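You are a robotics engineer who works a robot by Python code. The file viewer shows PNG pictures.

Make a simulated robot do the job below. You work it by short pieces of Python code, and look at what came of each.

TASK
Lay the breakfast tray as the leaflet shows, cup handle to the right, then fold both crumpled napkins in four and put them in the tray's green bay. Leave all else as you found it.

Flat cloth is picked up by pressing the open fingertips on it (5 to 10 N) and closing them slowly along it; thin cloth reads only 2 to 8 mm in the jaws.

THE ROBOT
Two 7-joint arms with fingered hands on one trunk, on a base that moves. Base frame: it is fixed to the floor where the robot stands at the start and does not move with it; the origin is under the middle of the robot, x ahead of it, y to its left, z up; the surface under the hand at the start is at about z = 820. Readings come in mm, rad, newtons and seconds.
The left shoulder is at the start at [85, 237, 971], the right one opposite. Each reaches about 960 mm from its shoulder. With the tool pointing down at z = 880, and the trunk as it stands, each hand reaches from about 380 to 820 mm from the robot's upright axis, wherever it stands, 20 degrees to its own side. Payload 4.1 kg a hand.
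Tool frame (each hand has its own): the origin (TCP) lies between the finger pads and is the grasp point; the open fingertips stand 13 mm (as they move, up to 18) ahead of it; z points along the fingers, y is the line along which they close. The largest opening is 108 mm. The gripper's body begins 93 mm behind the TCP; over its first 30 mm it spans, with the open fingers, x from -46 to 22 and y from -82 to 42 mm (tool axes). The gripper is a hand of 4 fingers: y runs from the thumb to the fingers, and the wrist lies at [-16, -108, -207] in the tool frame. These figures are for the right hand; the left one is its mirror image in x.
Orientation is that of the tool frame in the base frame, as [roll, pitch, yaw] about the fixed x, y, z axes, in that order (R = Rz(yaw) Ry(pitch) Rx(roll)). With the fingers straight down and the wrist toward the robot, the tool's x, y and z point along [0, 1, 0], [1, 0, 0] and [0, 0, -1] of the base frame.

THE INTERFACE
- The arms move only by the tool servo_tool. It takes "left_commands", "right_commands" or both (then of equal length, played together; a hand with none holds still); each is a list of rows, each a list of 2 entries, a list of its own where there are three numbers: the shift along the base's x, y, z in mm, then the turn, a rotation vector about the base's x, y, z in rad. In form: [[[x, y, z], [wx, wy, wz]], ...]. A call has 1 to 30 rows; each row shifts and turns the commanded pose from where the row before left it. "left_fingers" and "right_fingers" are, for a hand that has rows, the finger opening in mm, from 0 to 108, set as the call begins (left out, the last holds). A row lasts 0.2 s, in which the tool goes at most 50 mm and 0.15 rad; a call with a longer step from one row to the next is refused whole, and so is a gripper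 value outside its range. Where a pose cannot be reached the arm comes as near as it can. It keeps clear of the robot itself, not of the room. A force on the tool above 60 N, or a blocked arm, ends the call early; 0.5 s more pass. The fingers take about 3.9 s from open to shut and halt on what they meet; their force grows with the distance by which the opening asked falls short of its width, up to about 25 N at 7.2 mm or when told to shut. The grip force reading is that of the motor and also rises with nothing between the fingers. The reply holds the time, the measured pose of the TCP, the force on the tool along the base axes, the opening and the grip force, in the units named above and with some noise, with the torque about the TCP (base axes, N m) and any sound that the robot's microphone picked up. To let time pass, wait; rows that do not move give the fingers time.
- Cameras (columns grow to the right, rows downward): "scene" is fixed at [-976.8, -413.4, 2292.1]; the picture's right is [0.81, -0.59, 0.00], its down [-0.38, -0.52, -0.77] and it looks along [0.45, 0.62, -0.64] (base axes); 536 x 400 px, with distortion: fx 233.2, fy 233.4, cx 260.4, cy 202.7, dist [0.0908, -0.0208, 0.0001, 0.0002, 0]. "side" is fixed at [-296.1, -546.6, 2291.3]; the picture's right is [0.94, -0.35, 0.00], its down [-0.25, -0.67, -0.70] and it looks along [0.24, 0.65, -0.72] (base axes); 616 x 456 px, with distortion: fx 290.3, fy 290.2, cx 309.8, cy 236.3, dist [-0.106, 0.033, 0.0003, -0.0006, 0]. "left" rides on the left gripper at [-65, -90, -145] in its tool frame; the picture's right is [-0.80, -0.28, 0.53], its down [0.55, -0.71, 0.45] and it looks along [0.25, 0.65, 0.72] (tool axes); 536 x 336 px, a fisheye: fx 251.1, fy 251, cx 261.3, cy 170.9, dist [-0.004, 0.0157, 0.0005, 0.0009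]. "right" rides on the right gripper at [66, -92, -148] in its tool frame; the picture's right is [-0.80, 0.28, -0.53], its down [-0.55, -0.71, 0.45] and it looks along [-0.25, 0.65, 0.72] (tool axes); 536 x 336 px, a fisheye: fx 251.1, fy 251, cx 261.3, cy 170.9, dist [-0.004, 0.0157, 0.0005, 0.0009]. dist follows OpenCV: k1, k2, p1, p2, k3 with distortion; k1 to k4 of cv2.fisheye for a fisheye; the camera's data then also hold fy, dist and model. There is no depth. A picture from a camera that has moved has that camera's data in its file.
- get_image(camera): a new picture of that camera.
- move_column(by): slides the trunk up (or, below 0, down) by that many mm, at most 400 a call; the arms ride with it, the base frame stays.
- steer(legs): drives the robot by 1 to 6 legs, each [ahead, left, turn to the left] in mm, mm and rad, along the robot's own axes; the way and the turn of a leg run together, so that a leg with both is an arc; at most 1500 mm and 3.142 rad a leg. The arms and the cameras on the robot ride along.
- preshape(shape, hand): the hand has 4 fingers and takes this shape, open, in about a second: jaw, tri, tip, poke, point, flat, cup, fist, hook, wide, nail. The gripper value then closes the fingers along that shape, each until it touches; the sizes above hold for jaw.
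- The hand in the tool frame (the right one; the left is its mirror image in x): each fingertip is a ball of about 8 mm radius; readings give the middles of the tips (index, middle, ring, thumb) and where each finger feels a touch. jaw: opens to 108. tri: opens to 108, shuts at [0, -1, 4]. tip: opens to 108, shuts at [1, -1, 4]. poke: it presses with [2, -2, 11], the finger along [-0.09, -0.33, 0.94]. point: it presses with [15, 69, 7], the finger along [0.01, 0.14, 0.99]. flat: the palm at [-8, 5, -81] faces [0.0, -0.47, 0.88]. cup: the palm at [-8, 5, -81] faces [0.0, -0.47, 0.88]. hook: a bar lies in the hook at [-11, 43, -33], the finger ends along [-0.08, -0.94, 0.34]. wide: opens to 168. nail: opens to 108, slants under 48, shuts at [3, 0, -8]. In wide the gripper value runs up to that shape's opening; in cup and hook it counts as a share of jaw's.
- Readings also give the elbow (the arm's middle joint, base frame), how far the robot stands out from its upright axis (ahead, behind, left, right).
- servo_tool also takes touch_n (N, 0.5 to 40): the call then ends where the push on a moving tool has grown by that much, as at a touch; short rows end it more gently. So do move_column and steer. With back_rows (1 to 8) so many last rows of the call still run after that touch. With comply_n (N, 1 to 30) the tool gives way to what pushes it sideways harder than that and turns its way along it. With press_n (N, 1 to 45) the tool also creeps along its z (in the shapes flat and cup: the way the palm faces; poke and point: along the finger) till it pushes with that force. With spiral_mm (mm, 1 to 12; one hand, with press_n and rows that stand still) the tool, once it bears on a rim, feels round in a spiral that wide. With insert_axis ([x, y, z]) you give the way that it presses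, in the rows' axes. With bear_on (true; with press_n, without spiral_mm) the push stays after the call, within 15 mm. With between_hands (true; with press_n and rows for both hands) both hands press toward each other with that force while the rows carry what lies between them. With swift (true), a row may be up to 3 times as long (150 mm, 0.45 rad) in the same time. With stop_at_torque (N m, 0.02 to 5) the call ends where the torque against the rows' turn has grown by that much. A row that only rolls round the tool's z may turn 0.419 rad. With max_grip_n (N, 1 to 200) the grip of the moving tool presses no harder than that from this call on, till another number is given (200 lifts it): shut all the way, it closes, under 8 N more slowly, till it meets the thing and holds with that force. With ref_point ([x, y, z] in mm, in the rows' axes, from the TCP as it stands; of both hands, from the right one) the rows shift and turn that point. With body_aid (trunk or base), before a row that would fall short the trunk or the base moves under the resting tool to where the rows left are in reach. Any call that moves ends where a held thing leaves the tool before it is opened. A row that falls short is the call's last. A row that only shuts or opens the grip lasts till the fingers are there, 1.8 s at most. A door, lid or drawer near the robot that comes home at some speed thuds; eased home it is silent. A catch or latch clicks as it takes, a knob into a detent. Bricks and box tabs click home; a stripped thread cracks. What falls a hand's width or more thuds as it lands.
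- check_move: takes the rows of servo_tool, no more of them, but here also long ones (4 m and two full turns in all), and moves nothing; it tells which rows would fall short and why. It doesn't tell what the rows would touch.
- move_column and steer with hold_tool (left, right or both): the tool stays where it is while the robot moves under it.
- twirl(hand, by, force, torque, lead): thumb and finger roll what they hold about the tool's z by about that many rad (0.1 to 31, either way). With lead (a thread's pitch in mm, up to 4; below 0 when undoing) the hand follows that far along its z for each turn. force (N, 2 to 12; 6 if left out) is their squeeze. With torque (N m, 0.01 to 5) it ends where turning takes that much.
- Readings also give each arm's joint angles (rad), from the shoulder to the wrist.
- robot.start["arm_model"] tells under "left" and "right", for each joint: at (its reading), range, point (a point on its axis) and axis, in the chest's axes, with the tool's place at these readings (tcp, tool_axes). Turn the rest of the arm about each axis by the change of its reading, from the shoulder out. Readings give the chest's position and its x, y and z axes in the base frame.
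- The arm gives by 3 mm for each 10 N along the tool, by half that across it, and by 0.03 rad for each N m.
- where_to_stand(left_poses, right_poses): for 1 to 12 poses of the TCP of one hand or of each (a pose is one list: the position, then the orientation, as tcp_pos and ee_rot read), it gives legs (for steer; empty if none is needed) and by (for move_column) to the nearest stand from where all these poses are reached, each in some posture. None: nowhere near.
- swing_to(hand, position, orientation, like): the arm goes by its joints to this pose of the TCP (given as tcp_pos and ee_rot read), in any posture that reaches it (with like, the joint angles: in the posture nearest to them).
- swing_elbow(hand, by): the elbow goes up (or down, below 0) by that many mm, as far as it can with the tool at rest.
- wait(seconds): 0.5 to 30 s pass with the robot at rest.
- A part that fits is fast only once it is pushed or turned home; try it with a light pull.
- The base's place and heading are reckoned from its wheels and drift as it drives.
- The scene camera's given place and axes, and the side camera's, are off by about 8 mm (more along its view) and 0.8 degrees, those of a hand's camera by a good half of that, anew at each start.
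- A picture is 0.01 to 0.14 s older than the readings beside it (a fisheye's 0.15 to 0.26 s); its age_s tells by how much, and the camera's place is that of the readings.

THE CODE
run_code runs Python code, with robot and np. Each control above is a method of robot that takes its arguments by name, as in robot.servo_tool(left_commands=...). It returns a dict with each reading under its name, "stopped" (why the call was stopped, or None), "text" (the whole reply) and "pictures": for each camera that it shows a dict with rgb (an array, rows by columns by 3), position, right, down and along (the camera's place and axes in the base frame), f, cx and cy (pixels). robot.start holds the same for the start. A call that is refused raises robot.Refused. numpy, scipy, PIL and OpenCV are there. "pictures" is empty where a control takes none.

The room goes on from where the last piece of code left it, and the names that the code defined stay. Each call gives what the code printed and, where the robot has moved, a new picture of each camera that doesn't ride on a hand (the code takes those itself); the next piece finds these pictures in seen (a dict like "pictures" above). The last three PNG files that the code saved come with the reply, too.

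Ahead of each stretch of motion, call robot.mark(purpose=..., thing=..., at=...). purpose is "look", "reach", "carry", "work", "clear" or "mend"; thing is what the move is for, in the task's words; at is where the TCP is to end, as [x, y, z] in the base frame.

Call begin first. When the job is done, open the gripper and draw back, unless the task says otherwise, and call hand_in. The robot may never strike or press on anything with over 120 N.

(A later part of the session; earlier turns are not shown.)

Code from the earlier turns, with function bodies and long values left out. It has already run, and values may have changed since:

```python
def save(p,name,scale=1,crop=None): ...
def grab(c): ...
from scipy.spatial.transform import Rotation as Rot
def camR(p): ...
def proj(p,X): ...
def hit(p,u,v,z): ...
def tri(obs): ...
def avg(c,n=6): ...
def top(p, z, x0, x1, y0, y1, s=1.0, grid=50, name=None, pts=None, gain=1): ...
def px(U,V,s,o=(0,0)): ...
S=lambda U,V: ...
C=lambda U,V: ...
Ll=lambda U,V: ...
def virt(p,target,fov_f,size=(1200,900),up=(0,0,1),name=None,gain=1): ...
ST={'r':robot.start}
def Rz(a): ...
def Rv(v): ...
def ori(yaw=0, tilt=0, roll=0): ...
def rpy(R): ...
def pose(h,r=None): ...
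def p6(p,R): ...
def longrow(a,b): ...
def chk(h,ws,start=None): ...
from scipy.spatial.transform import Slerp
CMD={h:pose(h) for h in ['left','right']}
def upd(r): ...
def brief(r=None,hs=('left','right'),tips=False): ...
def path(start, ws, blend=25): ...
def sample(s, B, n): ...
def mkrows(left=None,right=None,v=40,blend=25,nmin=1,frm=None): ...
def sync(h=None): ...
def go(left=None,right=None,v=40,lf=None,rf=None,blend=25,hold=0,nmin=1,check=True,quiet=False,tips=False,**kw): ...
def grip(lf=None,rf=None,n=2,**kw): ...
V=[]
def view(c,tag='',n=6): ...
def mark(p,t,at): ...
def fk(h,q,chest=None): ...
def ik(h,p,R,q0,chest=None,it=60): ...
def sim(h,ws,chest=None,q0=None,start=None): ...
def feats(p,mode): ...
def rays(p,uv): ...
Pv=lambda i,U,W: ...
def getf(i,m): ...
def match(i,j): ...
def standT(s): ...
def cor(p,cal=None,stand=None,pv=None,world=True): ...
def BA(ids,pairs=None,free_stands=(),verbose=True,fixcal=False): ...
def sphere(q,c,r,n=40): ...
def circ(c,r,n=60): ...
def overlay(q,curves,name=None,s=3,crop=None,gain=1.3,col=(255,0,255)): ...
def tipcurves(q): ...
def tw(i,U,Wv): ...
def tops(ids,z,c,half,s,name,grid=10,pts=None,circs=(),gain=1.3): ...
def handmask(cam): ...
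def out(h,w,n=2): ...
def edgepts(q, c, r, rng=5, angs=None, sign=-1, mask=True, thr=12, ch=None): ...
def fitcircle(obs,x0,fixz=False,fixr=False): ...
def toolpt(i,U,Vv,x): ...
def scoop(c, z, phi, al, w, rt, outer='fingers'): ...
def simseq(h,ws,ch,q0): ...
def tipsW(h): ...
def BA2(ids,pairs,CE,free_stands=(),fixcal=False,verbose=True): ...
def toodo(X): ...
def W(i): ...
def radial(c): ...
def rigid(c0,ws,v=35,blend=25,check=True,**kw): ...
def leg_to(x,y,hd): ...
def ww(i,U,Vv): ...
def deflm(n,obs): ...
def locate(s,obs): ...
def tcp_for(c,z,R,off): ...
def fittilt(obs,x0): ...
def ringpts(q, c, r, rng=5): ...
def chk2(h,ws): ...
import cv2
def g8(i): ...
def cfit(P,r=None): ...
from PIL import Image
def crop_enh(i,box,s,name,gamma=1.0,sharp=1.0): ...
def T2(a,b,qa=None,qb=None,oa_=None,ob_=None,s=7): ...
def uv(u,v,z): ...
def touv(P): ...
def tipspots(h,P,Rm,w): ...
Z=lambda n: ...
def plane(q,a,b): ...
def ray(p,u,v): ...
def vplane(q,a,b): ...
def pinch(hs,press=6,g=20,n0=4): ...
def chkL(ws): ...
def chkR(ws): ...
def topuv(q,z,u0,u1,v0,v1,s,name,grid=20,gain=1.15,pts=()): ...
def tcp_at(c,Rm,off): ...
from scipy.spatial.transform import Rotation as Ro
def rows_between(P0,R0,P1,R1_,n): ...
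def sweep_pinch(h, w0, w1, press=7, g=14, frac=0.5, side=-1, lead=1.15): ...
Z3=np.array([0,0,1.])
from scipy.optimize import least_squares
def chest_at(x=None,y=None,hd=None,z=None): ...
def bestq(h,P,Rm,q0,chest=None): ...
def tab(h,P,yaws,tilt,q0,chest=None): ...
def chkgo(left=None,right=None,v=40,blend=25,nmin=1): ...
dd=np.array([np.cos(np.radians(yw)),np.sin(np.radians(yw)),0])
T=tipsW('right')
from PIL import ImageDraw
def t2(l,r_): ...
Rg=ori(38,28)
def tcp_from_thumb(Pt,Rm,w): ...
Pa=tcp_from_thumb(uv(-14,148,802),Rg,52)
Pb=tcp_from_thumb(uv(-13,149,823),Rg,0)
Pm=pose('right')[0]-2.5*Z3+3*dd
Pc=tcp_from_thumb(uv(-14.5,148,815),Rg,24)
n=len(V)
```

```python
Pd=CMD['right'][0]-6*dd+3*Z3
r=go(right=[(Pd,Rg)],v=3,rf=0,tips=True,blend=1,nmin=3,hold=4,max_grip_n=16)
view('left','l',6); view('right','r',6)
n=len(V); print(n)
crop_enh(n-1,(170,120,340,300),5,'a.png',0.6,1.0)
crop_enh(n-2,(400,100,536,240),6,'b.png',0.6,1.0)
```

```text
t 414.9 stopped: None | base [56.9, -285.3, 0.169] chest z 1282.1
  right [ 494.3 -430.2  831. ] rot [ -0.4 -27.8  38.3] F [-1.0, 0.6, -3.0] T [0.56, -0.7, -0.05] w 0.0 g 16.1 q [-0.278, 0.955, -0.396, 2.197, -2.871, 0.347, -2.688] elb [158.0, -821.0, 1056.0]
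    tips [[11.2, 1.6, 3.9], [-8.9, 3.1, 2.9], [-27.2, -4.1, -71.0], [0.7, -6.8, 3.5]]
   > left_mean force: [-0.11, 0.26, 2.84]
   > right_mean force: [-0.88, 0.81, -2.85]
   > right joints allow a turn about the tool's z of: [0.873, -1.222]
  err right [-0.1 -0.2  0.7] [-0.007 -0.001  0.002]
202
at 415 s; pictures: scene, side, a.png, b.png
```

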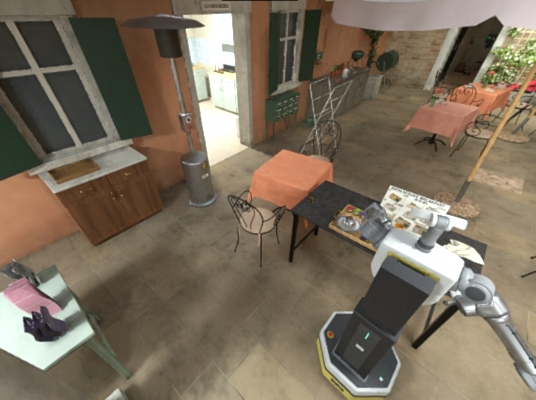

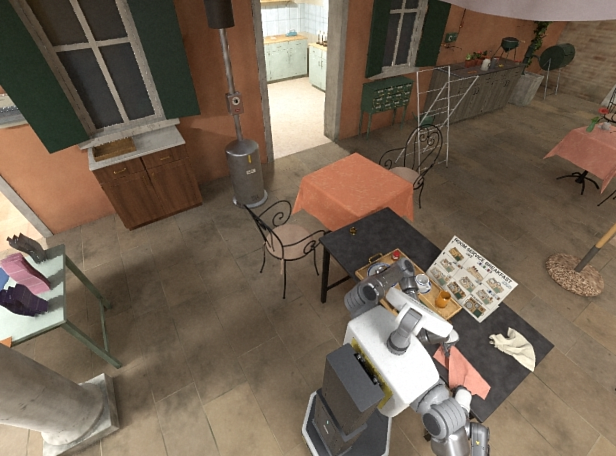

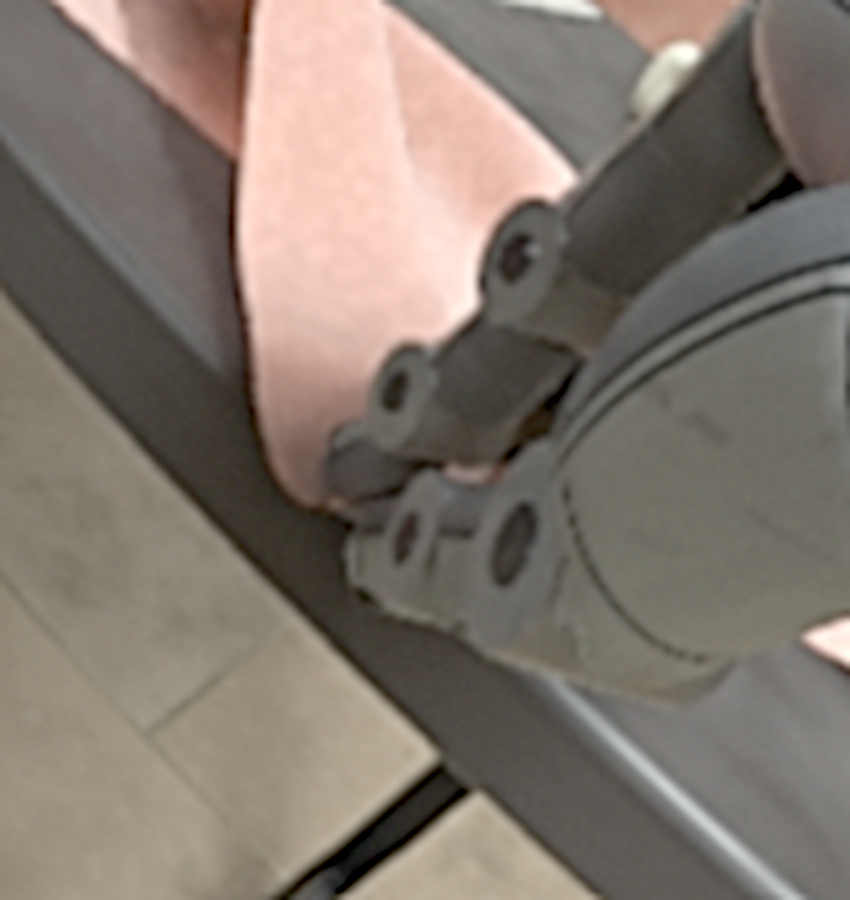

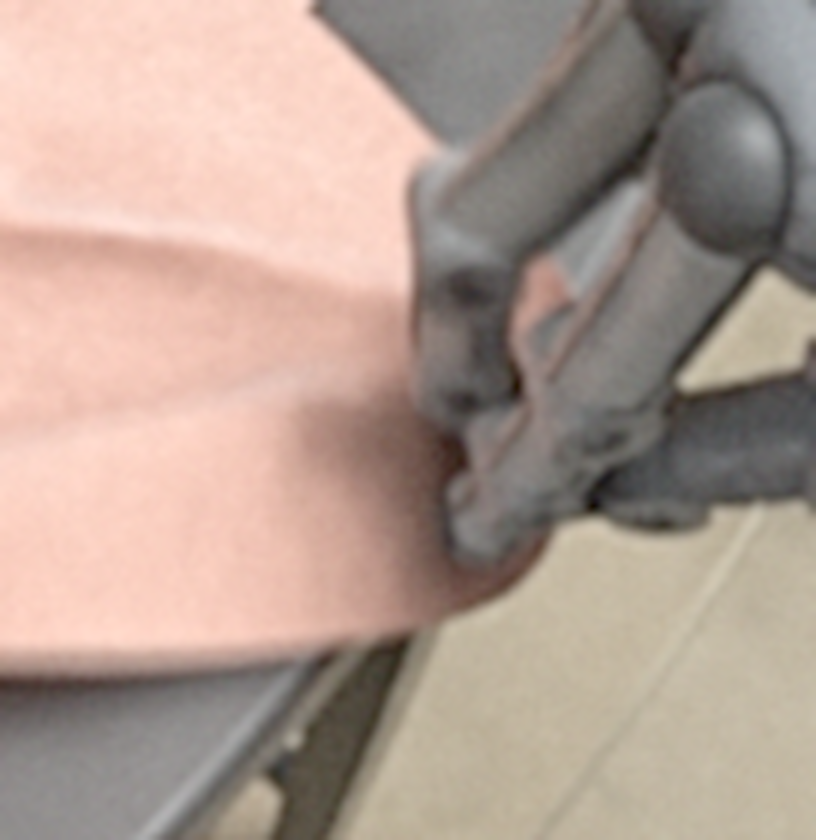

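```python
sync()
def pair(c,phi,sep,zl,zr):
    d=np.array([np.cos(np.radians(phi)),np.sin(np.radians(phi))])*sep/2
    return uv(c[0]+d[0],c[1]+d[1],zl),uv(c[0]-d[0],c[1]-d[1],zr)
def both_rows(Lw,Rw,ns):
    # Lw,Rw: lists of (P,R) with equal length; ns rows per segment; smooth spline through them
    from scipy.interpolate import PchipInterpolator
    o={};Qs={}
    t=np.r_[0,np.cumsum(ns)]; n=int(t[-1])
    w=np.ones(n); 
    if n>=5: w[0]=.5; w[-1]=.4; w[-2]=.8
    tt=np.r_[0,np.cumsum(w)]/w.sum()*n
    for h,ws in (('left',Lw),('right',Rw)):
        if ws is None: continue
        ws=[CMD[h]]+list(ws)
        Pp=PchipInterpolator(t,np.array([w_[0] for w_ in ws]))(tt)
        Rr=Slerp(t,Rot.from_matrix(np.array([w_[1] for w_ in ws])))(np.clip(tt,0,n)).as_matrix()
        Q=list(zip(Pp,Rr)); Qs[h]=Q
        o[h]=[longrow(Q[i],Q[i+1]) for i in range(n)]
    return o,Qs,n
def duo(Lw,Rw,ns,run=True,lf=None,rf=None,tips=False,**kw):
    o,Qs,n=both_rows(Lw,Rw,ns)
    a_={h+'_commands':o[h] for h in o}
    t=robot.check_move(**a_)['text']
    mx={h:(round(max(np.linalg.norm(x[0]) for x in o[h]),1),round(max(np.linalg.norm(x[1]) for x in o[h]),3)) for h in o}
    sep=[int(np.linalg.norm(Qs['left'][i][0]-Qs['right'][i][0])) for i in range(n+1)] if len(o)==2 else None
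    if not run or 'short' in t:
        print('n',n,mx,'sep',sep); print('\n'.join(l[:260] for l in t.split('\n') if 'fingertips' not in l))
        if run: raise RuntimeError('short')
        return
    if lf is not None: a_['left_fingers']=lf
    if rf is not None: a_['right_fingers']=rf
    r=upd(robot.servo_tool(**a_,**kw))
    for h in o:
        if r['stopped']: sync(h)
        else: CMD[h]=Qs[h][-1]
    brief(r,list(o),tips)
    for h in o: print('  uv',h,np.round(touv(pose(h)[0]),1),'err',np.round(pose(h)[0]-Qs[h][-1][0],1))
    return r
st=[((60,240),72,225,975,915,(0,2),(38,18)),((100,235),100,250,1070,1050,(-10,0),(35,5)),((118,228),140,262,1125,1120,(-22,0),(35,0)),((121,222),180,266,1135,1135,(-33,0),(38,0))]
Lw=[];Rw=[]
for c_,ph,se,zl,zr,ol,or_ in st:
    pl,pr=pair(c_,ph,se,zl,zr); Lw.append((pl,ori(*ol))); Rw.append((pr,ori(*or_)))
duo(Lw,Rw,[5,5,4,4],run=False)
```

```text
n 18 {'left': (np.float64(29.9), np.float64(0.056)), 'right': (np.float64(39.9), np.float64(0.05))} sep [213, 217, 224, 229, 232, 232, 232, 232, 236, 243, 252, 256, 259, 263, 259, 255, 256, 261, 266]
every row is in reach
at 415 s; pictures: scene, side
```

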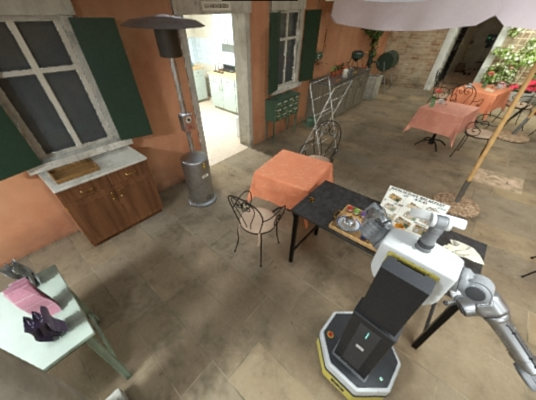

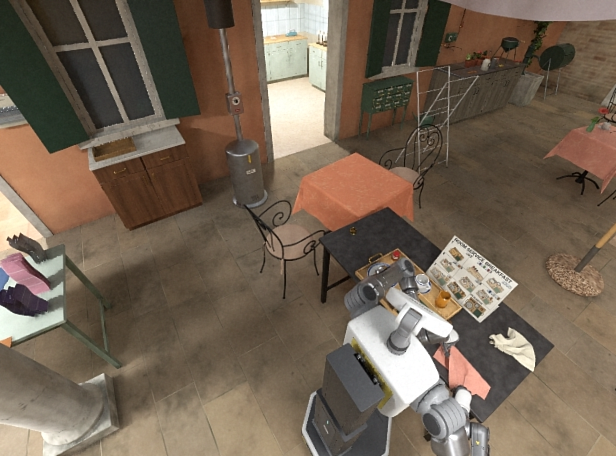

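```python
mark('carry','pink napkin',Rw[-1][0])
r=duo(Lw,Rw,[5,5,4,4],tips=True)
view('left','l',5); view('right','r',5); view('side','s',5)
n=len(V); print(n)
save(V[n-3],'a.png',2); save(V[n-2],'b.png',2); crop_enh(n-1,(380,270,580,456),5,'c.png',0.8,1.0)
```

```text
t 419.5 stopped: None | base [56.9, -285.2, 0.169] chest z 1281.8
  left [ 479.4 -363.2 1136.1] rot [  0.8  -0.3 -32.3] F [16.7, 7.6, 2.6] T [-0.32, 0.1, 0.02] w 0.0 g 20.2 q [1.37, 0.3, -1.127, 2.377, 0.866, -1.763, 1.414] elb [483.0, 16.0, 1230.0]
    tips [[-12.1, 7.8, 5.9], [10.8, -6.8, 0.4], [27.1, -4.4, -71.0], [-1.3, -1.2, 2.8]]
  right [ 729.8 -309.8 1134.8] rot [ 0.1  0.8 37.7] F [-15.7, -3.3, -1.6] T [-0.07, 0.23, 0.11] w 0.0 g 16.3 q [1.08, 0.864, -0.604, 1.676, -2.002, 1.429, -2.786] elb [527.0, -669.0, 1221.0]
    tips [[10.2, 0.1, 4.1], [-8.4, 1.5, 4.2], [-26.4, -4.8, -70.9], [0.9, -9.7, 5.2]]
   > left joints allow a turn about the tool's z of: [1.92, -1.396]
   > right joints allow a turn about the tool's z of: [6.109, -0.175]
  uv left [  -6.3  223.4 1136.1] err [5.3 2.6 1.1]
  uv right [ 249.7  221.7 1134.8] err [-4.1 -1.2 -0.2]
205
at 421 s; pictures: scene, side, a.png, b.png, c.png
```

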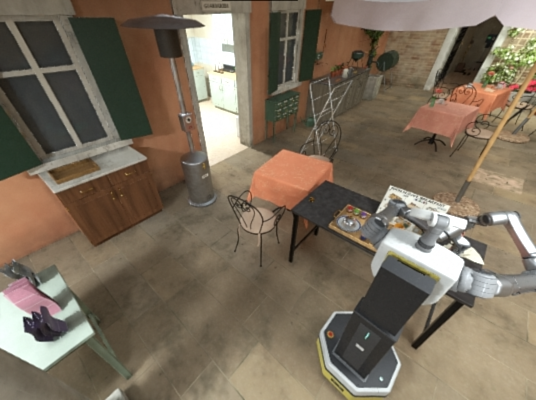

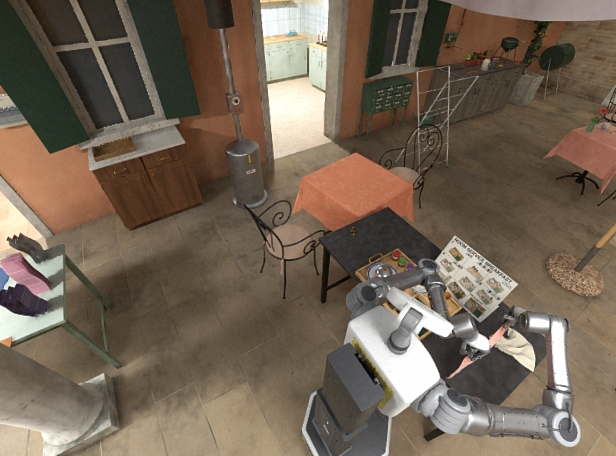

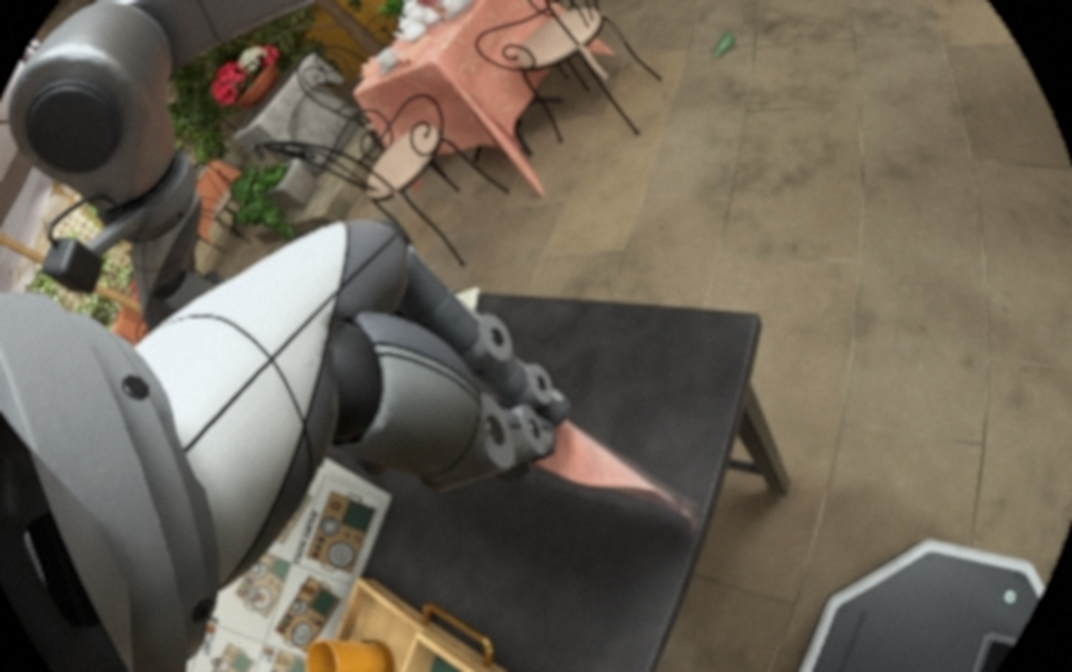

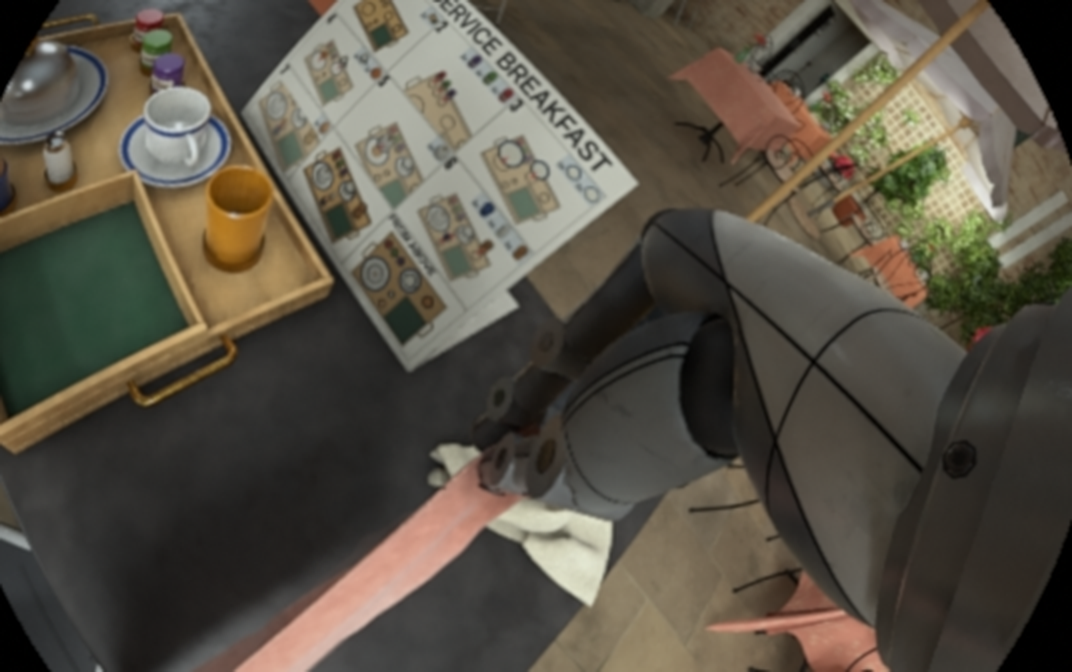

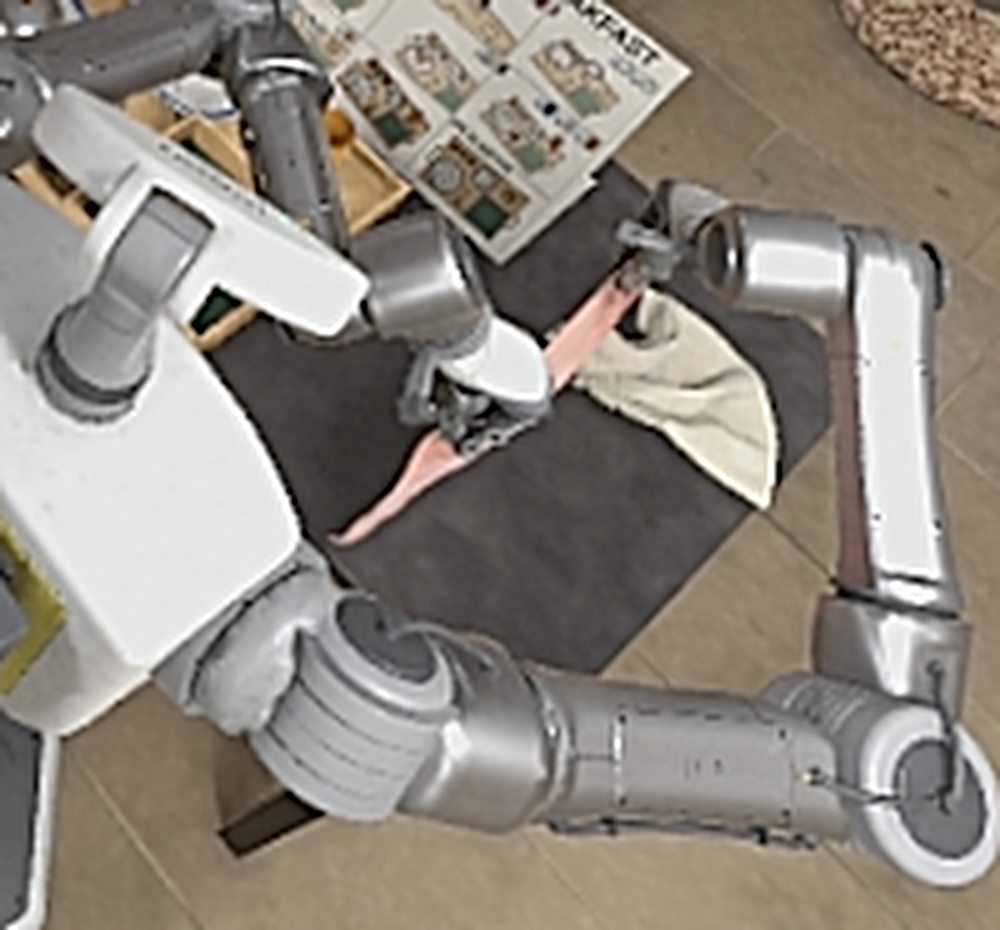

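```python
X,e=tri([(V[202],697/2-.25,527/2-.25),(V[204],380+332/5-.5,270+543/5-.5)]); print(touv(X),e)
# bias of side camera on the known left finger tips
print(np.round((proj(V[204],pose('left')[0])-[380,270]+.5)*5),np.round((proj(V[204],pose('right')[0])-[380,270]+.5)*5))
def lay_wps(vz,uL,uR,ol,or_):
    return [(uv(uL,v_,z_),ori(*ol)) for v_,z_ in vz],[(uv(uR,v_,z_),ori(*or_)) for v_,z_ in vz]
vz=[(212,1106),(180,1072),(120,1020),(70,975)]
Lw,Rw=lay_wps(vz,-3,243,(-33,0),(34,0))
duo(Lw,Rw,[3,3,4,4],run=False)
```

```text
[ 14.2 221.3 815.1] [array([-0.2,  3.1]), array([1.1, 0.7])]
[457. 429.] [629. 270.]
n 14 {'left': (np.float64(22.8), np.float64(0.0)), 'right': (np.float64(22.8), np.float64(0.026))} sep [266, 260, 252, 246, 244, 245, 245, 245, 245, 246, 245, 245, 245, 245, 246]
every row is in reach
at 422 s; pictures: scene, side
```

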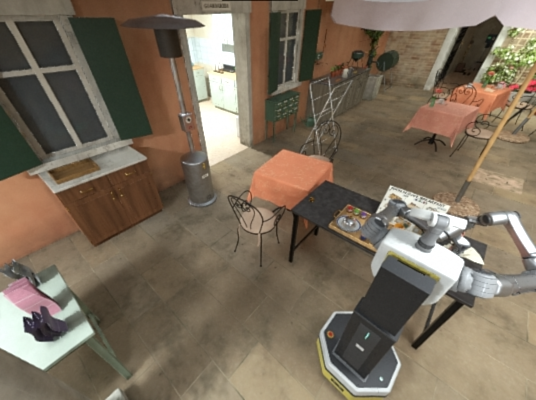

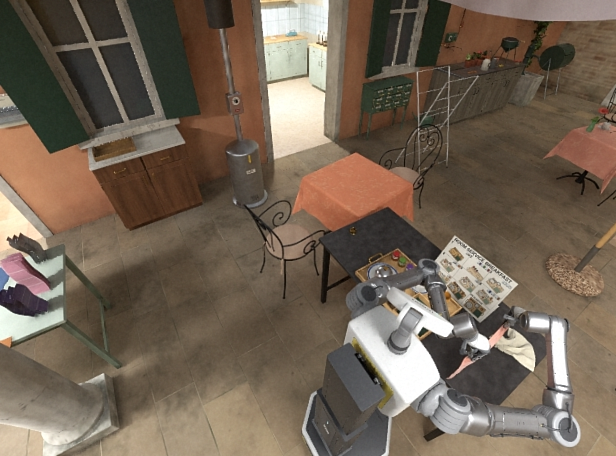

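```python
def draw_table(q,s_=1.0):
    im=Image.fromarray(np.asarray(q['rgb'])).resize((int(536*s_),int(336*s_)),Image.BICUBIC); d=ImageDraw.Draw(im)
    for z_,col in ((820,'red'),(795,'cyan')):
        X=[uv(0,v_,z_) for v_ in range(0,700,20)]+[uv(u_,0,z_) for u_ in range(0,640,20)]
        for x in X:
            q_=(proj(q,x)+.5)*s_; d.ellipse([q_[0]-1,q_[1]-1,q_[0]+1,q_[1]+1],fill=col)
    return im
ids=[i for i in range(len(V)) if V[i].get('stand')==3 and V[i]['cam'] in('left','right')]
print([(i,V[i]['cam'][0]) for i in ids])
ims=[draw_table(V[i],1.5) for i in (189,202,190,203)]
M=Image.new('RGB',(1608,1008))
for k,im in enumerate(ims): M.paste(im,((k%2)*804,(k//2)*504))
M.save('a.png')
```

```text
[(88, 'r'), (89, 'l'), (90, 'r'), (91, 'l'), (92, 'r'), (93, 'r'), (94, 'r'), (95, 'r'), (96, 'r'), (97, 'r'), (98, 'l'), (99, 'r'), (100, 'l'), (101, 'r'), (102, 'l'), (103, 'r'), (104, 'l'), (105, 'r'), (106, 'l'), (107, 'r'), (108, 'l'), (109, 'r'), (110, 'l'), (111, 'r'), (112, 'l'), (113, 'r'), (114, 'l'), (115, 'r'), (117, 'l'), (118, 'r'), (120, 'l'), (121, 'r'), (122, 'l'), (123, 'r'), (124, 'l'), (125, 'r'), (126, 'r'), (127, 'r'), (128, 'l'), (129, 'r'), (130, 'l'), (131, 'r'), (132, 'r'), (133, 'l'), (134, 'r'), (135, 'r'), (136, 'r'), (137, 'l'), (138, 'r'), (139, 'r'), (140, 'l'), (141, 'r'), (142, 'r'), (143, 'l'), (144, 'r'), (145, 'r'), (146, 'l'), (147, 'r'), (148, 'l'), (149, 'r'), (151, 'l'), (152, 'r'), (154, 'l'), (155, 'r'), (157, 'l'), (158, 'r'), (159, 'l'), (160, 'r'), (161, 'l'), (162, 'r'), (163, 'l'), (164, 'r'), (165, 'l'), (166, 'r'), (167, 'l'), (168, 'r'), (169, 'l'), (170, 'r'), (171, 'l'), (172, 'r'), (173, 'l'), (174, 'r'), (175, 'r'), (176, 'l'), (177, 'l'), (178, 'r'), (179, 'r'), (180, 'l'), (181, 'l'), (182, 'r'), (183, 'r'), (184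, 'l'), (185, 'r'), (186, 'l'), (187, 'r'), (189, 'l'), (190, 'r'), (192, 'l'), (193, 'r'), (194, 'l'), (195, 'r'), (196, 'l'), (197, 'r'), (198, 'l'), (199, 'r'), (200, 'l'), (201, 'r'), (202, 'l'), (203, 'r')]
at 422 s; pictures: a.png
```

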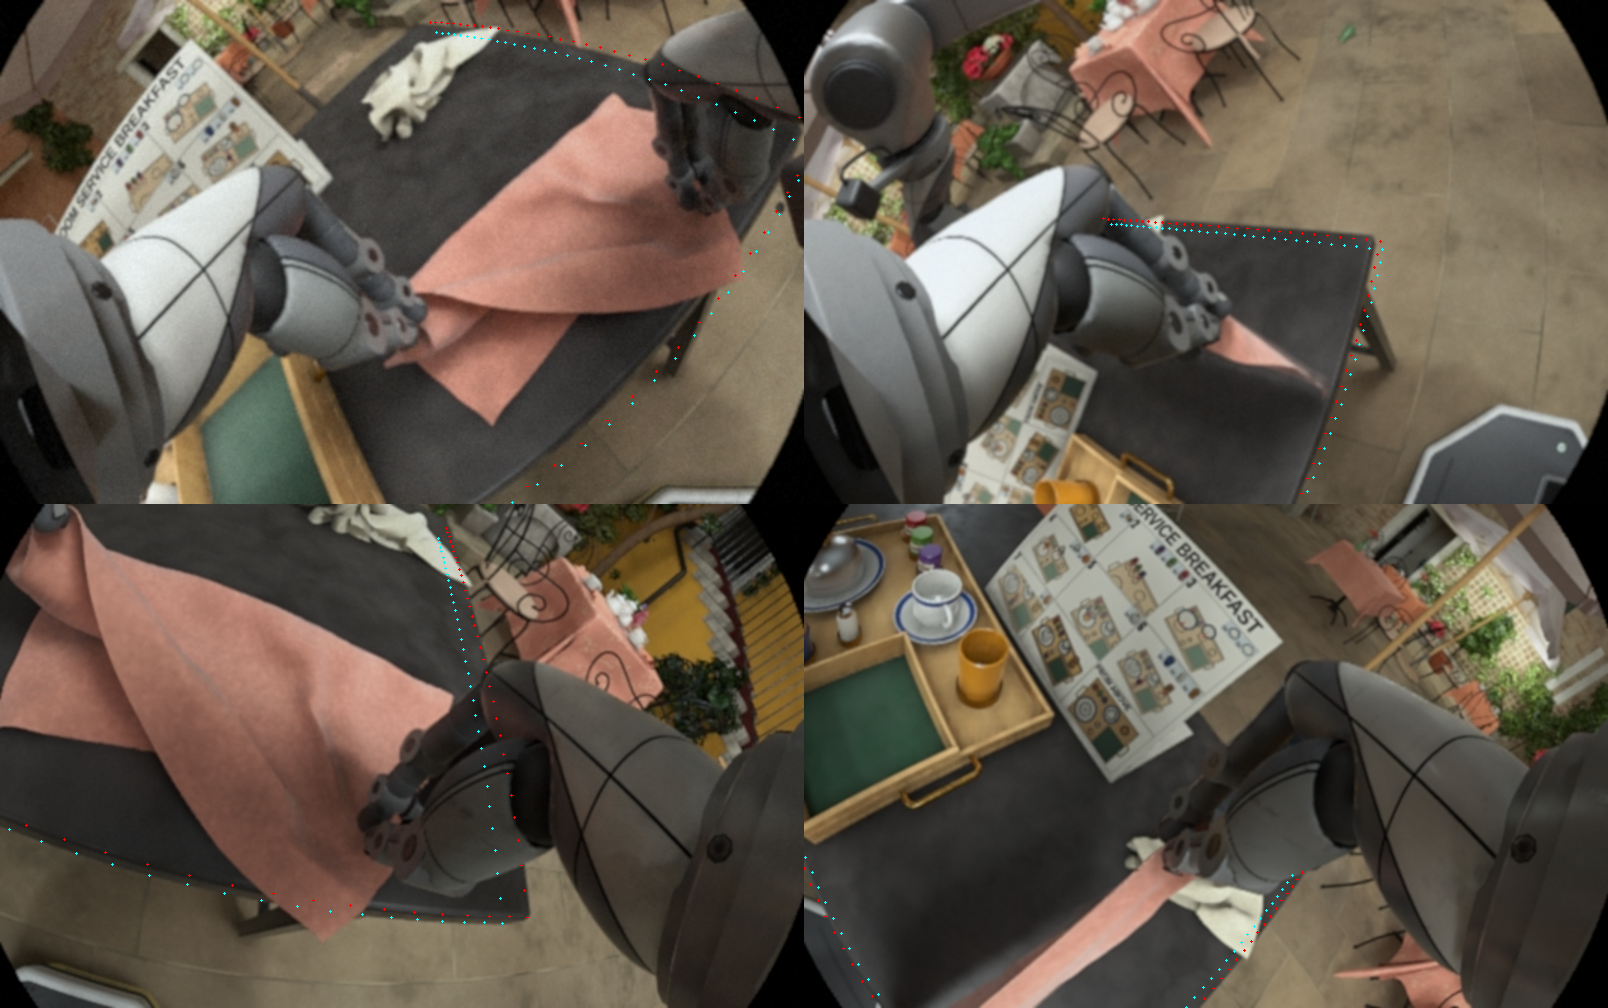

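```python
import time
t0=time.time()
hc=[i for i in range(len(V)) if V[i]['cam'] in('left','right')]
# keep distinct poses
keep=[]
for i in hc:
    q=V[i]
    if all(not(V[j]['cam']==q['cam'] and V[j].get('stand')==q.get('stand') and np.linalg.norm(V[j]['position']-q['position'])<35 and V[j]['along']@q['along']>0.99) for j in keep): keep.append(i)
print(len(keep),[(i,V[i]['cam'][0],V[i].get('stand')) for i in keep])
sift=cv2.SIFT_create(nfeatures=1500,contrastThreshold=0.02)
# own-hand mask
mR=np.full((336,536),255,np.uint8); cv2.fillPoly(mR,[np.array([(215,170),(290,95),(400,95),(536,140),(536,336),(420,336),(330,300),(215,300)])],0)
mL=mR[:,::-1].copy()
FE={}
for i in keep:
    g=cv2.cvtColor(np.asarray(V[i]['rgb']),cv2.COLOR_RGB2GRAY); g=cv2.resize(g,None,fx=2,fy=2,interpolation=cv2.INTER_CUBIC)
    m=cv2.resize(mR if V[i]['cam']=='right' else mL,None,fx=2,fy=2)
    kp,de=sift.detectAndCompute(g,m)
    FE[i]=(np.array([((k.pt[0]+.5)/2-.5,(k.pt[1]+.5)/2-.5) for k in kp]),de)
print(time.time()-t0)
```

```text
98 [(0, 'l', 0), (1, 'r', 0), (2, 'l', 0), (3, 'r', 0), (5, 'l', 0), (6, 'r', 0), (8, 'l', 0), (9, 'r', 0), (12, 'l', 0), (13, 'r', 0), (18, 'l', 0), (19, 'l', 0), (22, 'l', 0), (23, 'r', 0), (24, 'l', 1), (25, 'r', 1), (27, 'r', 1), (29, 'l', 1), (30, 'r', 1), (36, 'l', 1), (37, 'r', 1), (38, 'l', 1), (39, 'r', 1), (40, 'l', 2), (41, 'r', 2), (42, 'l', 2), (43, 'r', 2), (44, 'l', 2), (46, 'l', 2), (47, 'r', 2), (49, 'l', 2), (51, 'l', 2), (55, 'l', 2), (57, 'l', 2), (59, 'l', 2), (60, 'l', 2), (61, 'l', 2), (64, 'l', 2), (66, 'l', 2), (67, 'l', 2), (68, 'l', 2), (69, 'l', 2), (70, 'l', 2), (72, 'l', 2), (73, 'l', 2), (74, 'l', 2), (78, 'l', 2), (79, 'r', 2), (80, 'l', 2), (81, 'r', 2), (82, 'r', 2), (83, 'l', 2), (86, 'r', 2), (88, 'r', 3), (89, 'l', 3), (91, 'l',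 3), (92, 'r', 3), (93, 'r', 3), (94, 'r', 3), (95, 'r', 3), (98, 'l', 3), (99, 'r', 3), (100, 'l', 3), (104, 'l', 3), (105, 'r', 3), (108, 'l', 3), (109, 'r', 3), (110, 'l', 3), (111, 'r', 3), (114, 'l', 3), (115, 'r', 3), (117, 'l', 3), (118, 'r', 3), (121, 'r', 3), (123, 'r', 3), (135, 'r', 3), (141, 'r', 3), (146, 'l', 3), (147, 'r', 3), (148, 'l', 3), (149, 'r', 3), (151, 'l', 3), (152, 'r', 3), (154, 'l', 3), (155, 'r', 3), (157, 'l', 3), (158, 'r', 3), (159, 'l', 3), (160, 'r', 3), (166, 'r', 3), (168, 'r', 3), (170, 'r', 3), (171, 'l', 3), (174, 'r', 3), (183, 'r', 3), (193, 'r', 3), (202, 'l', 3), (203, 'r', 3)]
12.13925313949585
at 422 s; pictures: none, as the robot has not moved
```

```python
t0=time.time()
def camdirs(q,P):
    x=(P[:,0]-q['cx'])/q['f']; y=(P[:,1]-q['cy'])/q['fy']; d=q['dist']; td=np.hypot(x,y)+1e-9; t=td.copy()
    for _ in range(8):
        t-=(t*(1+d[0]*t**2+d[1]*t**4+d[2]*t**6+d[3]*t**8)-td)/(1+3*d[0]*t**2+5*d[1]*t**4+7*d[2]*t**6+9*d[3]*t**8)
    return np.stack([np.sin(t)*x/td,np.sin(t)*y/td,np.cos(t)],1)
bf=cv2.BFMatcher()
PA=[]
for ai,i in enumerate(keep):
    for j in keep[ai+1:]:
        qi,qj=V[i],V[j]
        if qi.get('stand')!=qj.get('stand') or np.linalg.norm(np.array(qi['base'][:2])-qj['base'][:2])>1.5: continue
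        if np.linalg.norm(qi['position']-qj['position'])<40: continue
        ms=[m for m,n_ in bf.knnMatch(FE[i][1],FE[j][1],k=2) if m.distance<0.72*n_.distance]
        if len(ms)<8: continue
        ci=camdirs(qi,FE[i][0][[m.queryIdx for m in ms]]); cj=camdirs(qj,FE[j][0][[m.trainIdx for m in ms]])
        wi=ci@camR(qi); wj=cj@camR(qj); bb=qj['position']-qi['position']; bb=bb/np.linalg.norm(bb)
        ni=np.cross(bb,wi); nj=np.cross(bb,wj)
        e=np.einsum('ij,ij->i',np.cross(wi,wj),np.tile(bb,(len(wi),1)))/np.sqrt((ni**2).sum(1)+(nj**2).sum(1))
        ok=(np.abs(e)<0.035)&(np.linalg.norm(ci-cj,axis=1)>0.02)
        if ok.sum()>=8:
            k=np.where(ok)[0][:: max(1,ok.sum()//40)]
            PA.append((i,j,ci[k],cj[k]))
print(len(PA),sum(len(x[2]) for x in PA),time.time()-t0)
from collections import Counter
print(Counter(V[i]['cam'][0]+V[j]['cam'][0] for i,j,_,_ in PA))
II=np.concatenate([[i]*len(c1) for i,j,c1,c2 in PA]); JJ=np.concatenate([[j]*len(c1) for i,j,c1,c2 in PA])
CI=np.concatenate([x[2] for x in PA]); CJ=np.concatenate([x[3] for x in PA])
allR=np.array([camR(q) for q in V]); allP=np.array([q['position'] for q in V],float); isL=np.array([q['cam']=='left' for q in V])
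def res(x,prior=True):
    Rl=Ro.from_rotvec(x[0:3]).as_matrix(); Rr=Ro.from_rotvec(x[6:9]).as_matrix()
    def wo(I,Cc):
        c=np.where(isL[I,None],Cc@Rl.T,Cc@Rr.T); t=np.where(isL[I,None],x[3:6],x[9:12])
        return np.einsum('ni,nij->nj',c,allR[I]),allP[I]+np.einsum('ni,nij->nj',t,allR[I])
    wi,oi=wo(II,CI); wj,oj=wo(JJ,CJ); bb=oj-oi; bb/=np.linalg.norm(bb,axis=1)[:,None]
    e=(np.cross(wi,wj)*bb).sum(1)/np.sqrt((np.cross(bb,wi)**2).sum(1)+(np.cross(bb,wj)**2).sum(1))*251
    if not prior: return e
    return np.r_[e,x[[0,1,2,6,7,8]]/0.01*0.5,x[[3,4,5,9,10,11]]/5*0.5]
x0=np.zeros(12); print('before',np.median(np.abs(res(x0,False))))
so=least_squares(res,x0,loss='cauchy',f_scale=0.7,x_scale=[.01]*3+[5]*3+[.01]*3+[5]*3)
xc=so.x; print('after',np.median(np.abs(res(xc,False))))
print('L rot deg',np.degrees(xc[:3]).round(2),'t',xc[3:6].round(1)); print('R rot deg',np.degrees(xc[6:9]).round(2),'t',xc[9:].round(1))
```

```text
738 24086 7.897723913192749
Counter({'ll': 204, 'rr': 195, 'lr': 184, 'rl': 155})
before 0.4355238009394122
after 0.20893951276452094
L rot deg [-0.15  0.56  0.72] t [ -2.9   0.3 -14.6]
R rot deg [-0.15 -0.29  0.17] t [ 3.2 -0.7  1.8]
at 422 s; pictures: none, as the robot has not moved
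```

```python
def fixcam(q):
    if q.get('fixed') or q['cam'] not in('left','right'): return q
    k=0 if q['cam']=='left' else 6
    Rc=Ro.from_rotvec(xc[k:k+3]).as_matrix(); A=camR(q)
    q['position']=np.array(q['position'],float)+xc[k+3:k+6]@A
    B=Rc.T@A
    q['right'],q['down'],q['along']=B[0],B[1],B[2]; q['fixed']=True
    return q
for q in V: fixcam(q)
_view0=view
def view(c,tag='',n=6): return fixcam(_view0(c,tag,n))
Xi,e1=t2((462,174.5),(257.5,186.2)); Xt,e2=t2((509.2,187.5),(243,260)); Xc,e3=t2((495.3,185.7),(246,233.7))
print(touv(Xi),touv(T[0]),e1); print(touv(Xt),touv(T[3]),e2); print(touv(Xc),e3)
ims=[draw_table(V[i],1.5) for i in (189,202,190,193)]
M=Image.new('RGB',(1608,1008))
for k,im in enumerate(ims): M.paste(im,((k%2)*804,(k//2)*504))
M.save('a.png')
for z_ in (840,860,880): print(z_,touv(hit(V[202],697/2-.25,527/2-.25,z_)))
```

```text
[ 14.2 173.3 833.8] [ 13.9 172.  835.7] [array([ 0.1, -0.3]), array([-0.3, -0. ])]
[-30.9 139.9 806.4] [-30.6 137.  807. ] [array([-0.2,  1. ]), array([1.5, 0.2])]
[-17.7 152.  814.8] [array([-0.1,  0.4]), array([0.5, 0.1])]
840 [  1.4 224.3 840. ]
860 [ -4.2 225.2 860. ]
880 [ -9.8 226.1 880. ]
at 422 s; pictures: a.png
```

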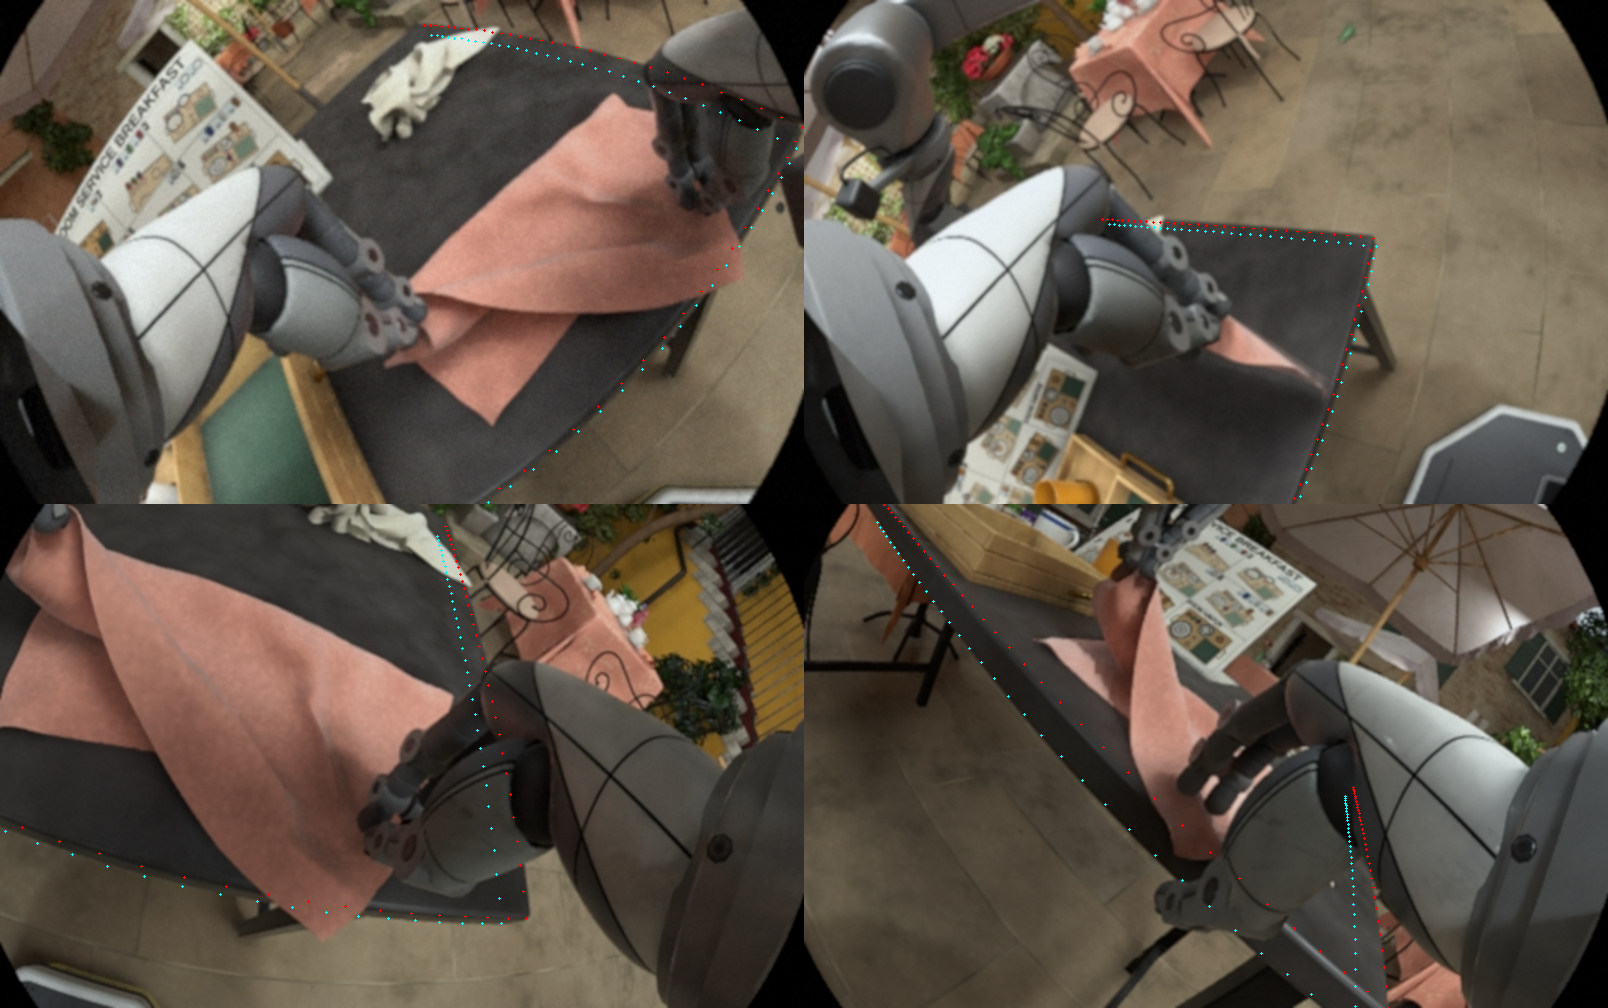

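```python
def hu(i,x,y,z=822,s_=2): return np.round(touv(hit(V[i],(x+.5)/s_-.5,(y+.5)/s_-.5,z)),1)
D_=hu(192,657,567); B_=hu(192,919,161); F_=hu(192,820,124)
print('D',D_,'B',B_,'F',F_,np.linalg.norm(D_-B_))
X,e=tri([(V[192],657/2-.25,567/2-.25),(V[193],309/2-.25,182/2-.25)]); print('D tri',touv(X),e)
# bay from picture 203
print('bay wall-top corners',[hu(203,x,y,867) for x,y in ((136,173),(205,328),(2,440))],'floor',[hu(203,x,y,828) for x,y in ((133,201),(188,327))])
im=topuv(V[203],867,0,420,380,800,2.2,'a.png',grid=20)
```

```text
D [ 36.9 338.5 822. ] B [ 87.3  54.3 822. ] F [168.1  56.3 822. ] 288.6343707876801
D tri [ 38.4 338.1 819.8] [array([ 0.2, -1.1]), array([-0.9, -0.4])]
bay wall-top corners [array([238.3, 640.5, 867. ]), array([236.8, 439. , 867. ]), array([ 31.5, 434.3, 867. ])] floor [array([231.8, 638.3, 828. ]), array([230.6, 466.3, 828. ])]
at 422 s; pictures: a.png
```

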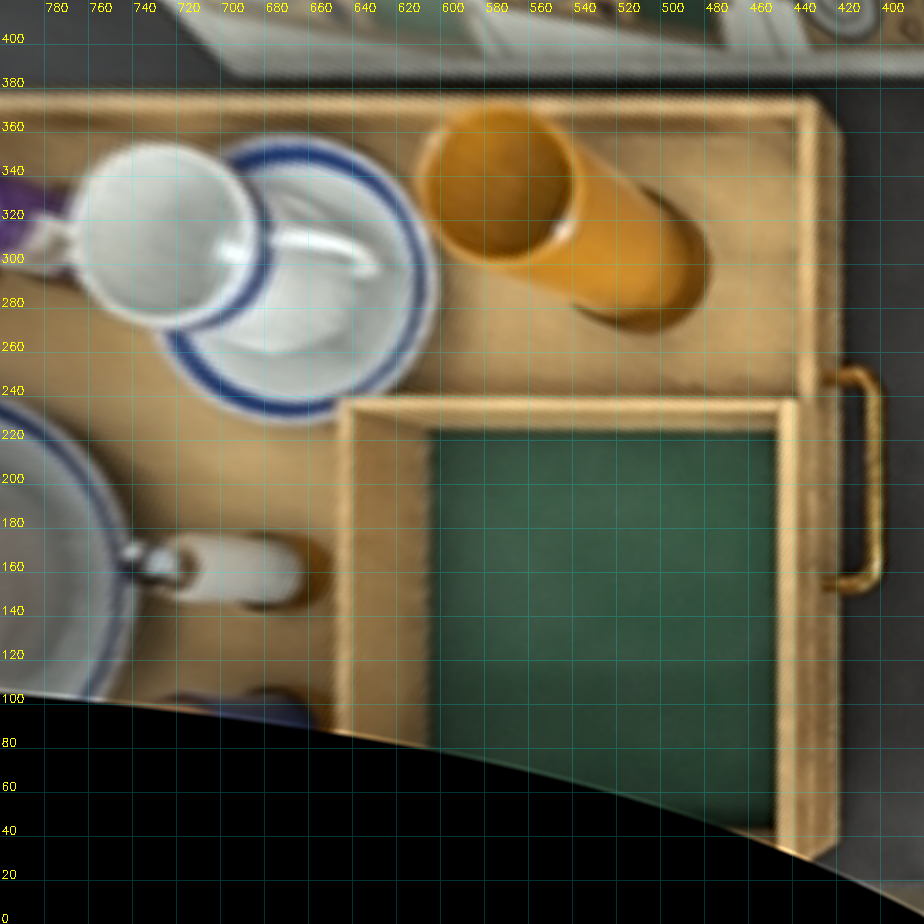

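```python
sync()
vz=[(205,1108),(160,1075),(105,1025),(55,975)]
Lw,Rw=lay_wps(vz,-17,229,(-33,0),(32,0))
mark('work','pink napkin',Rw[-1][0])
r=duo(Lw,Rw,[3,3,4,4],tips=True)
view('left','l',5); view('right','r',5); view('side','s',5)
n=len(V); print(n)
save(V[n-3],'a.png',2); save(V[n-2],'b.png',2); crop_enh(n-1,(380,270,580,456),5,'c.png',0.8,1.0)
```

```text
t 424.8 stopped: None | base [56.9, -285.2, 0.169] chest z 1282.7
  left [ 502.4 -531.4  974.7] rot [ -0.7   0.2 -33.5] F [7.1, 4.1, 1.8] T [-0.14, 0.28, -0.09] w 0.0 g 19.6 q [1.433, -0.045, -1.56, 1.803, 0.637, -1.323, 1.538] elb [474.0, -118.0, 1208.0]
    tips [[-12.1, 7.8, 5.9], [10.8, -6.8, 0.4], [27.1, -4.4, -71.0], [-2.2, -1.1, 2.2]]
  right [ 748.4 -476.8  975.8] rot [ 0.2 -0.3 32.2] F [-7.9, 0.1, -2.0] T [-0.21, -0.12, -0.03] w 0.0 g 15.5 q [0.667, 1.105, -0.599, 1.635, -1.962, 1.009, -3.005] elb [425.0, -781.0, 1172.0]
    tips [[10.2, 0.1, 4.1], [-8.4, 1.5, 4.2], [-26.4, -4.8, -70.9], [1.3, -10.4, 3.8]]
   > left joints allow a turn about the tool's z of: [1.047, -0.524]
   > right joints allow a turn about the tool's z of: [6.109, 0.0]
  uv left [-19.9  54.1 974.7] err [-2.7 -1.5 -0.3]
  uv right [232.   54.6 975.8] err [3.1 0.3 0.8]
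208
at 425 s; pictures: scene, side, a.png, b.png, c.png
```

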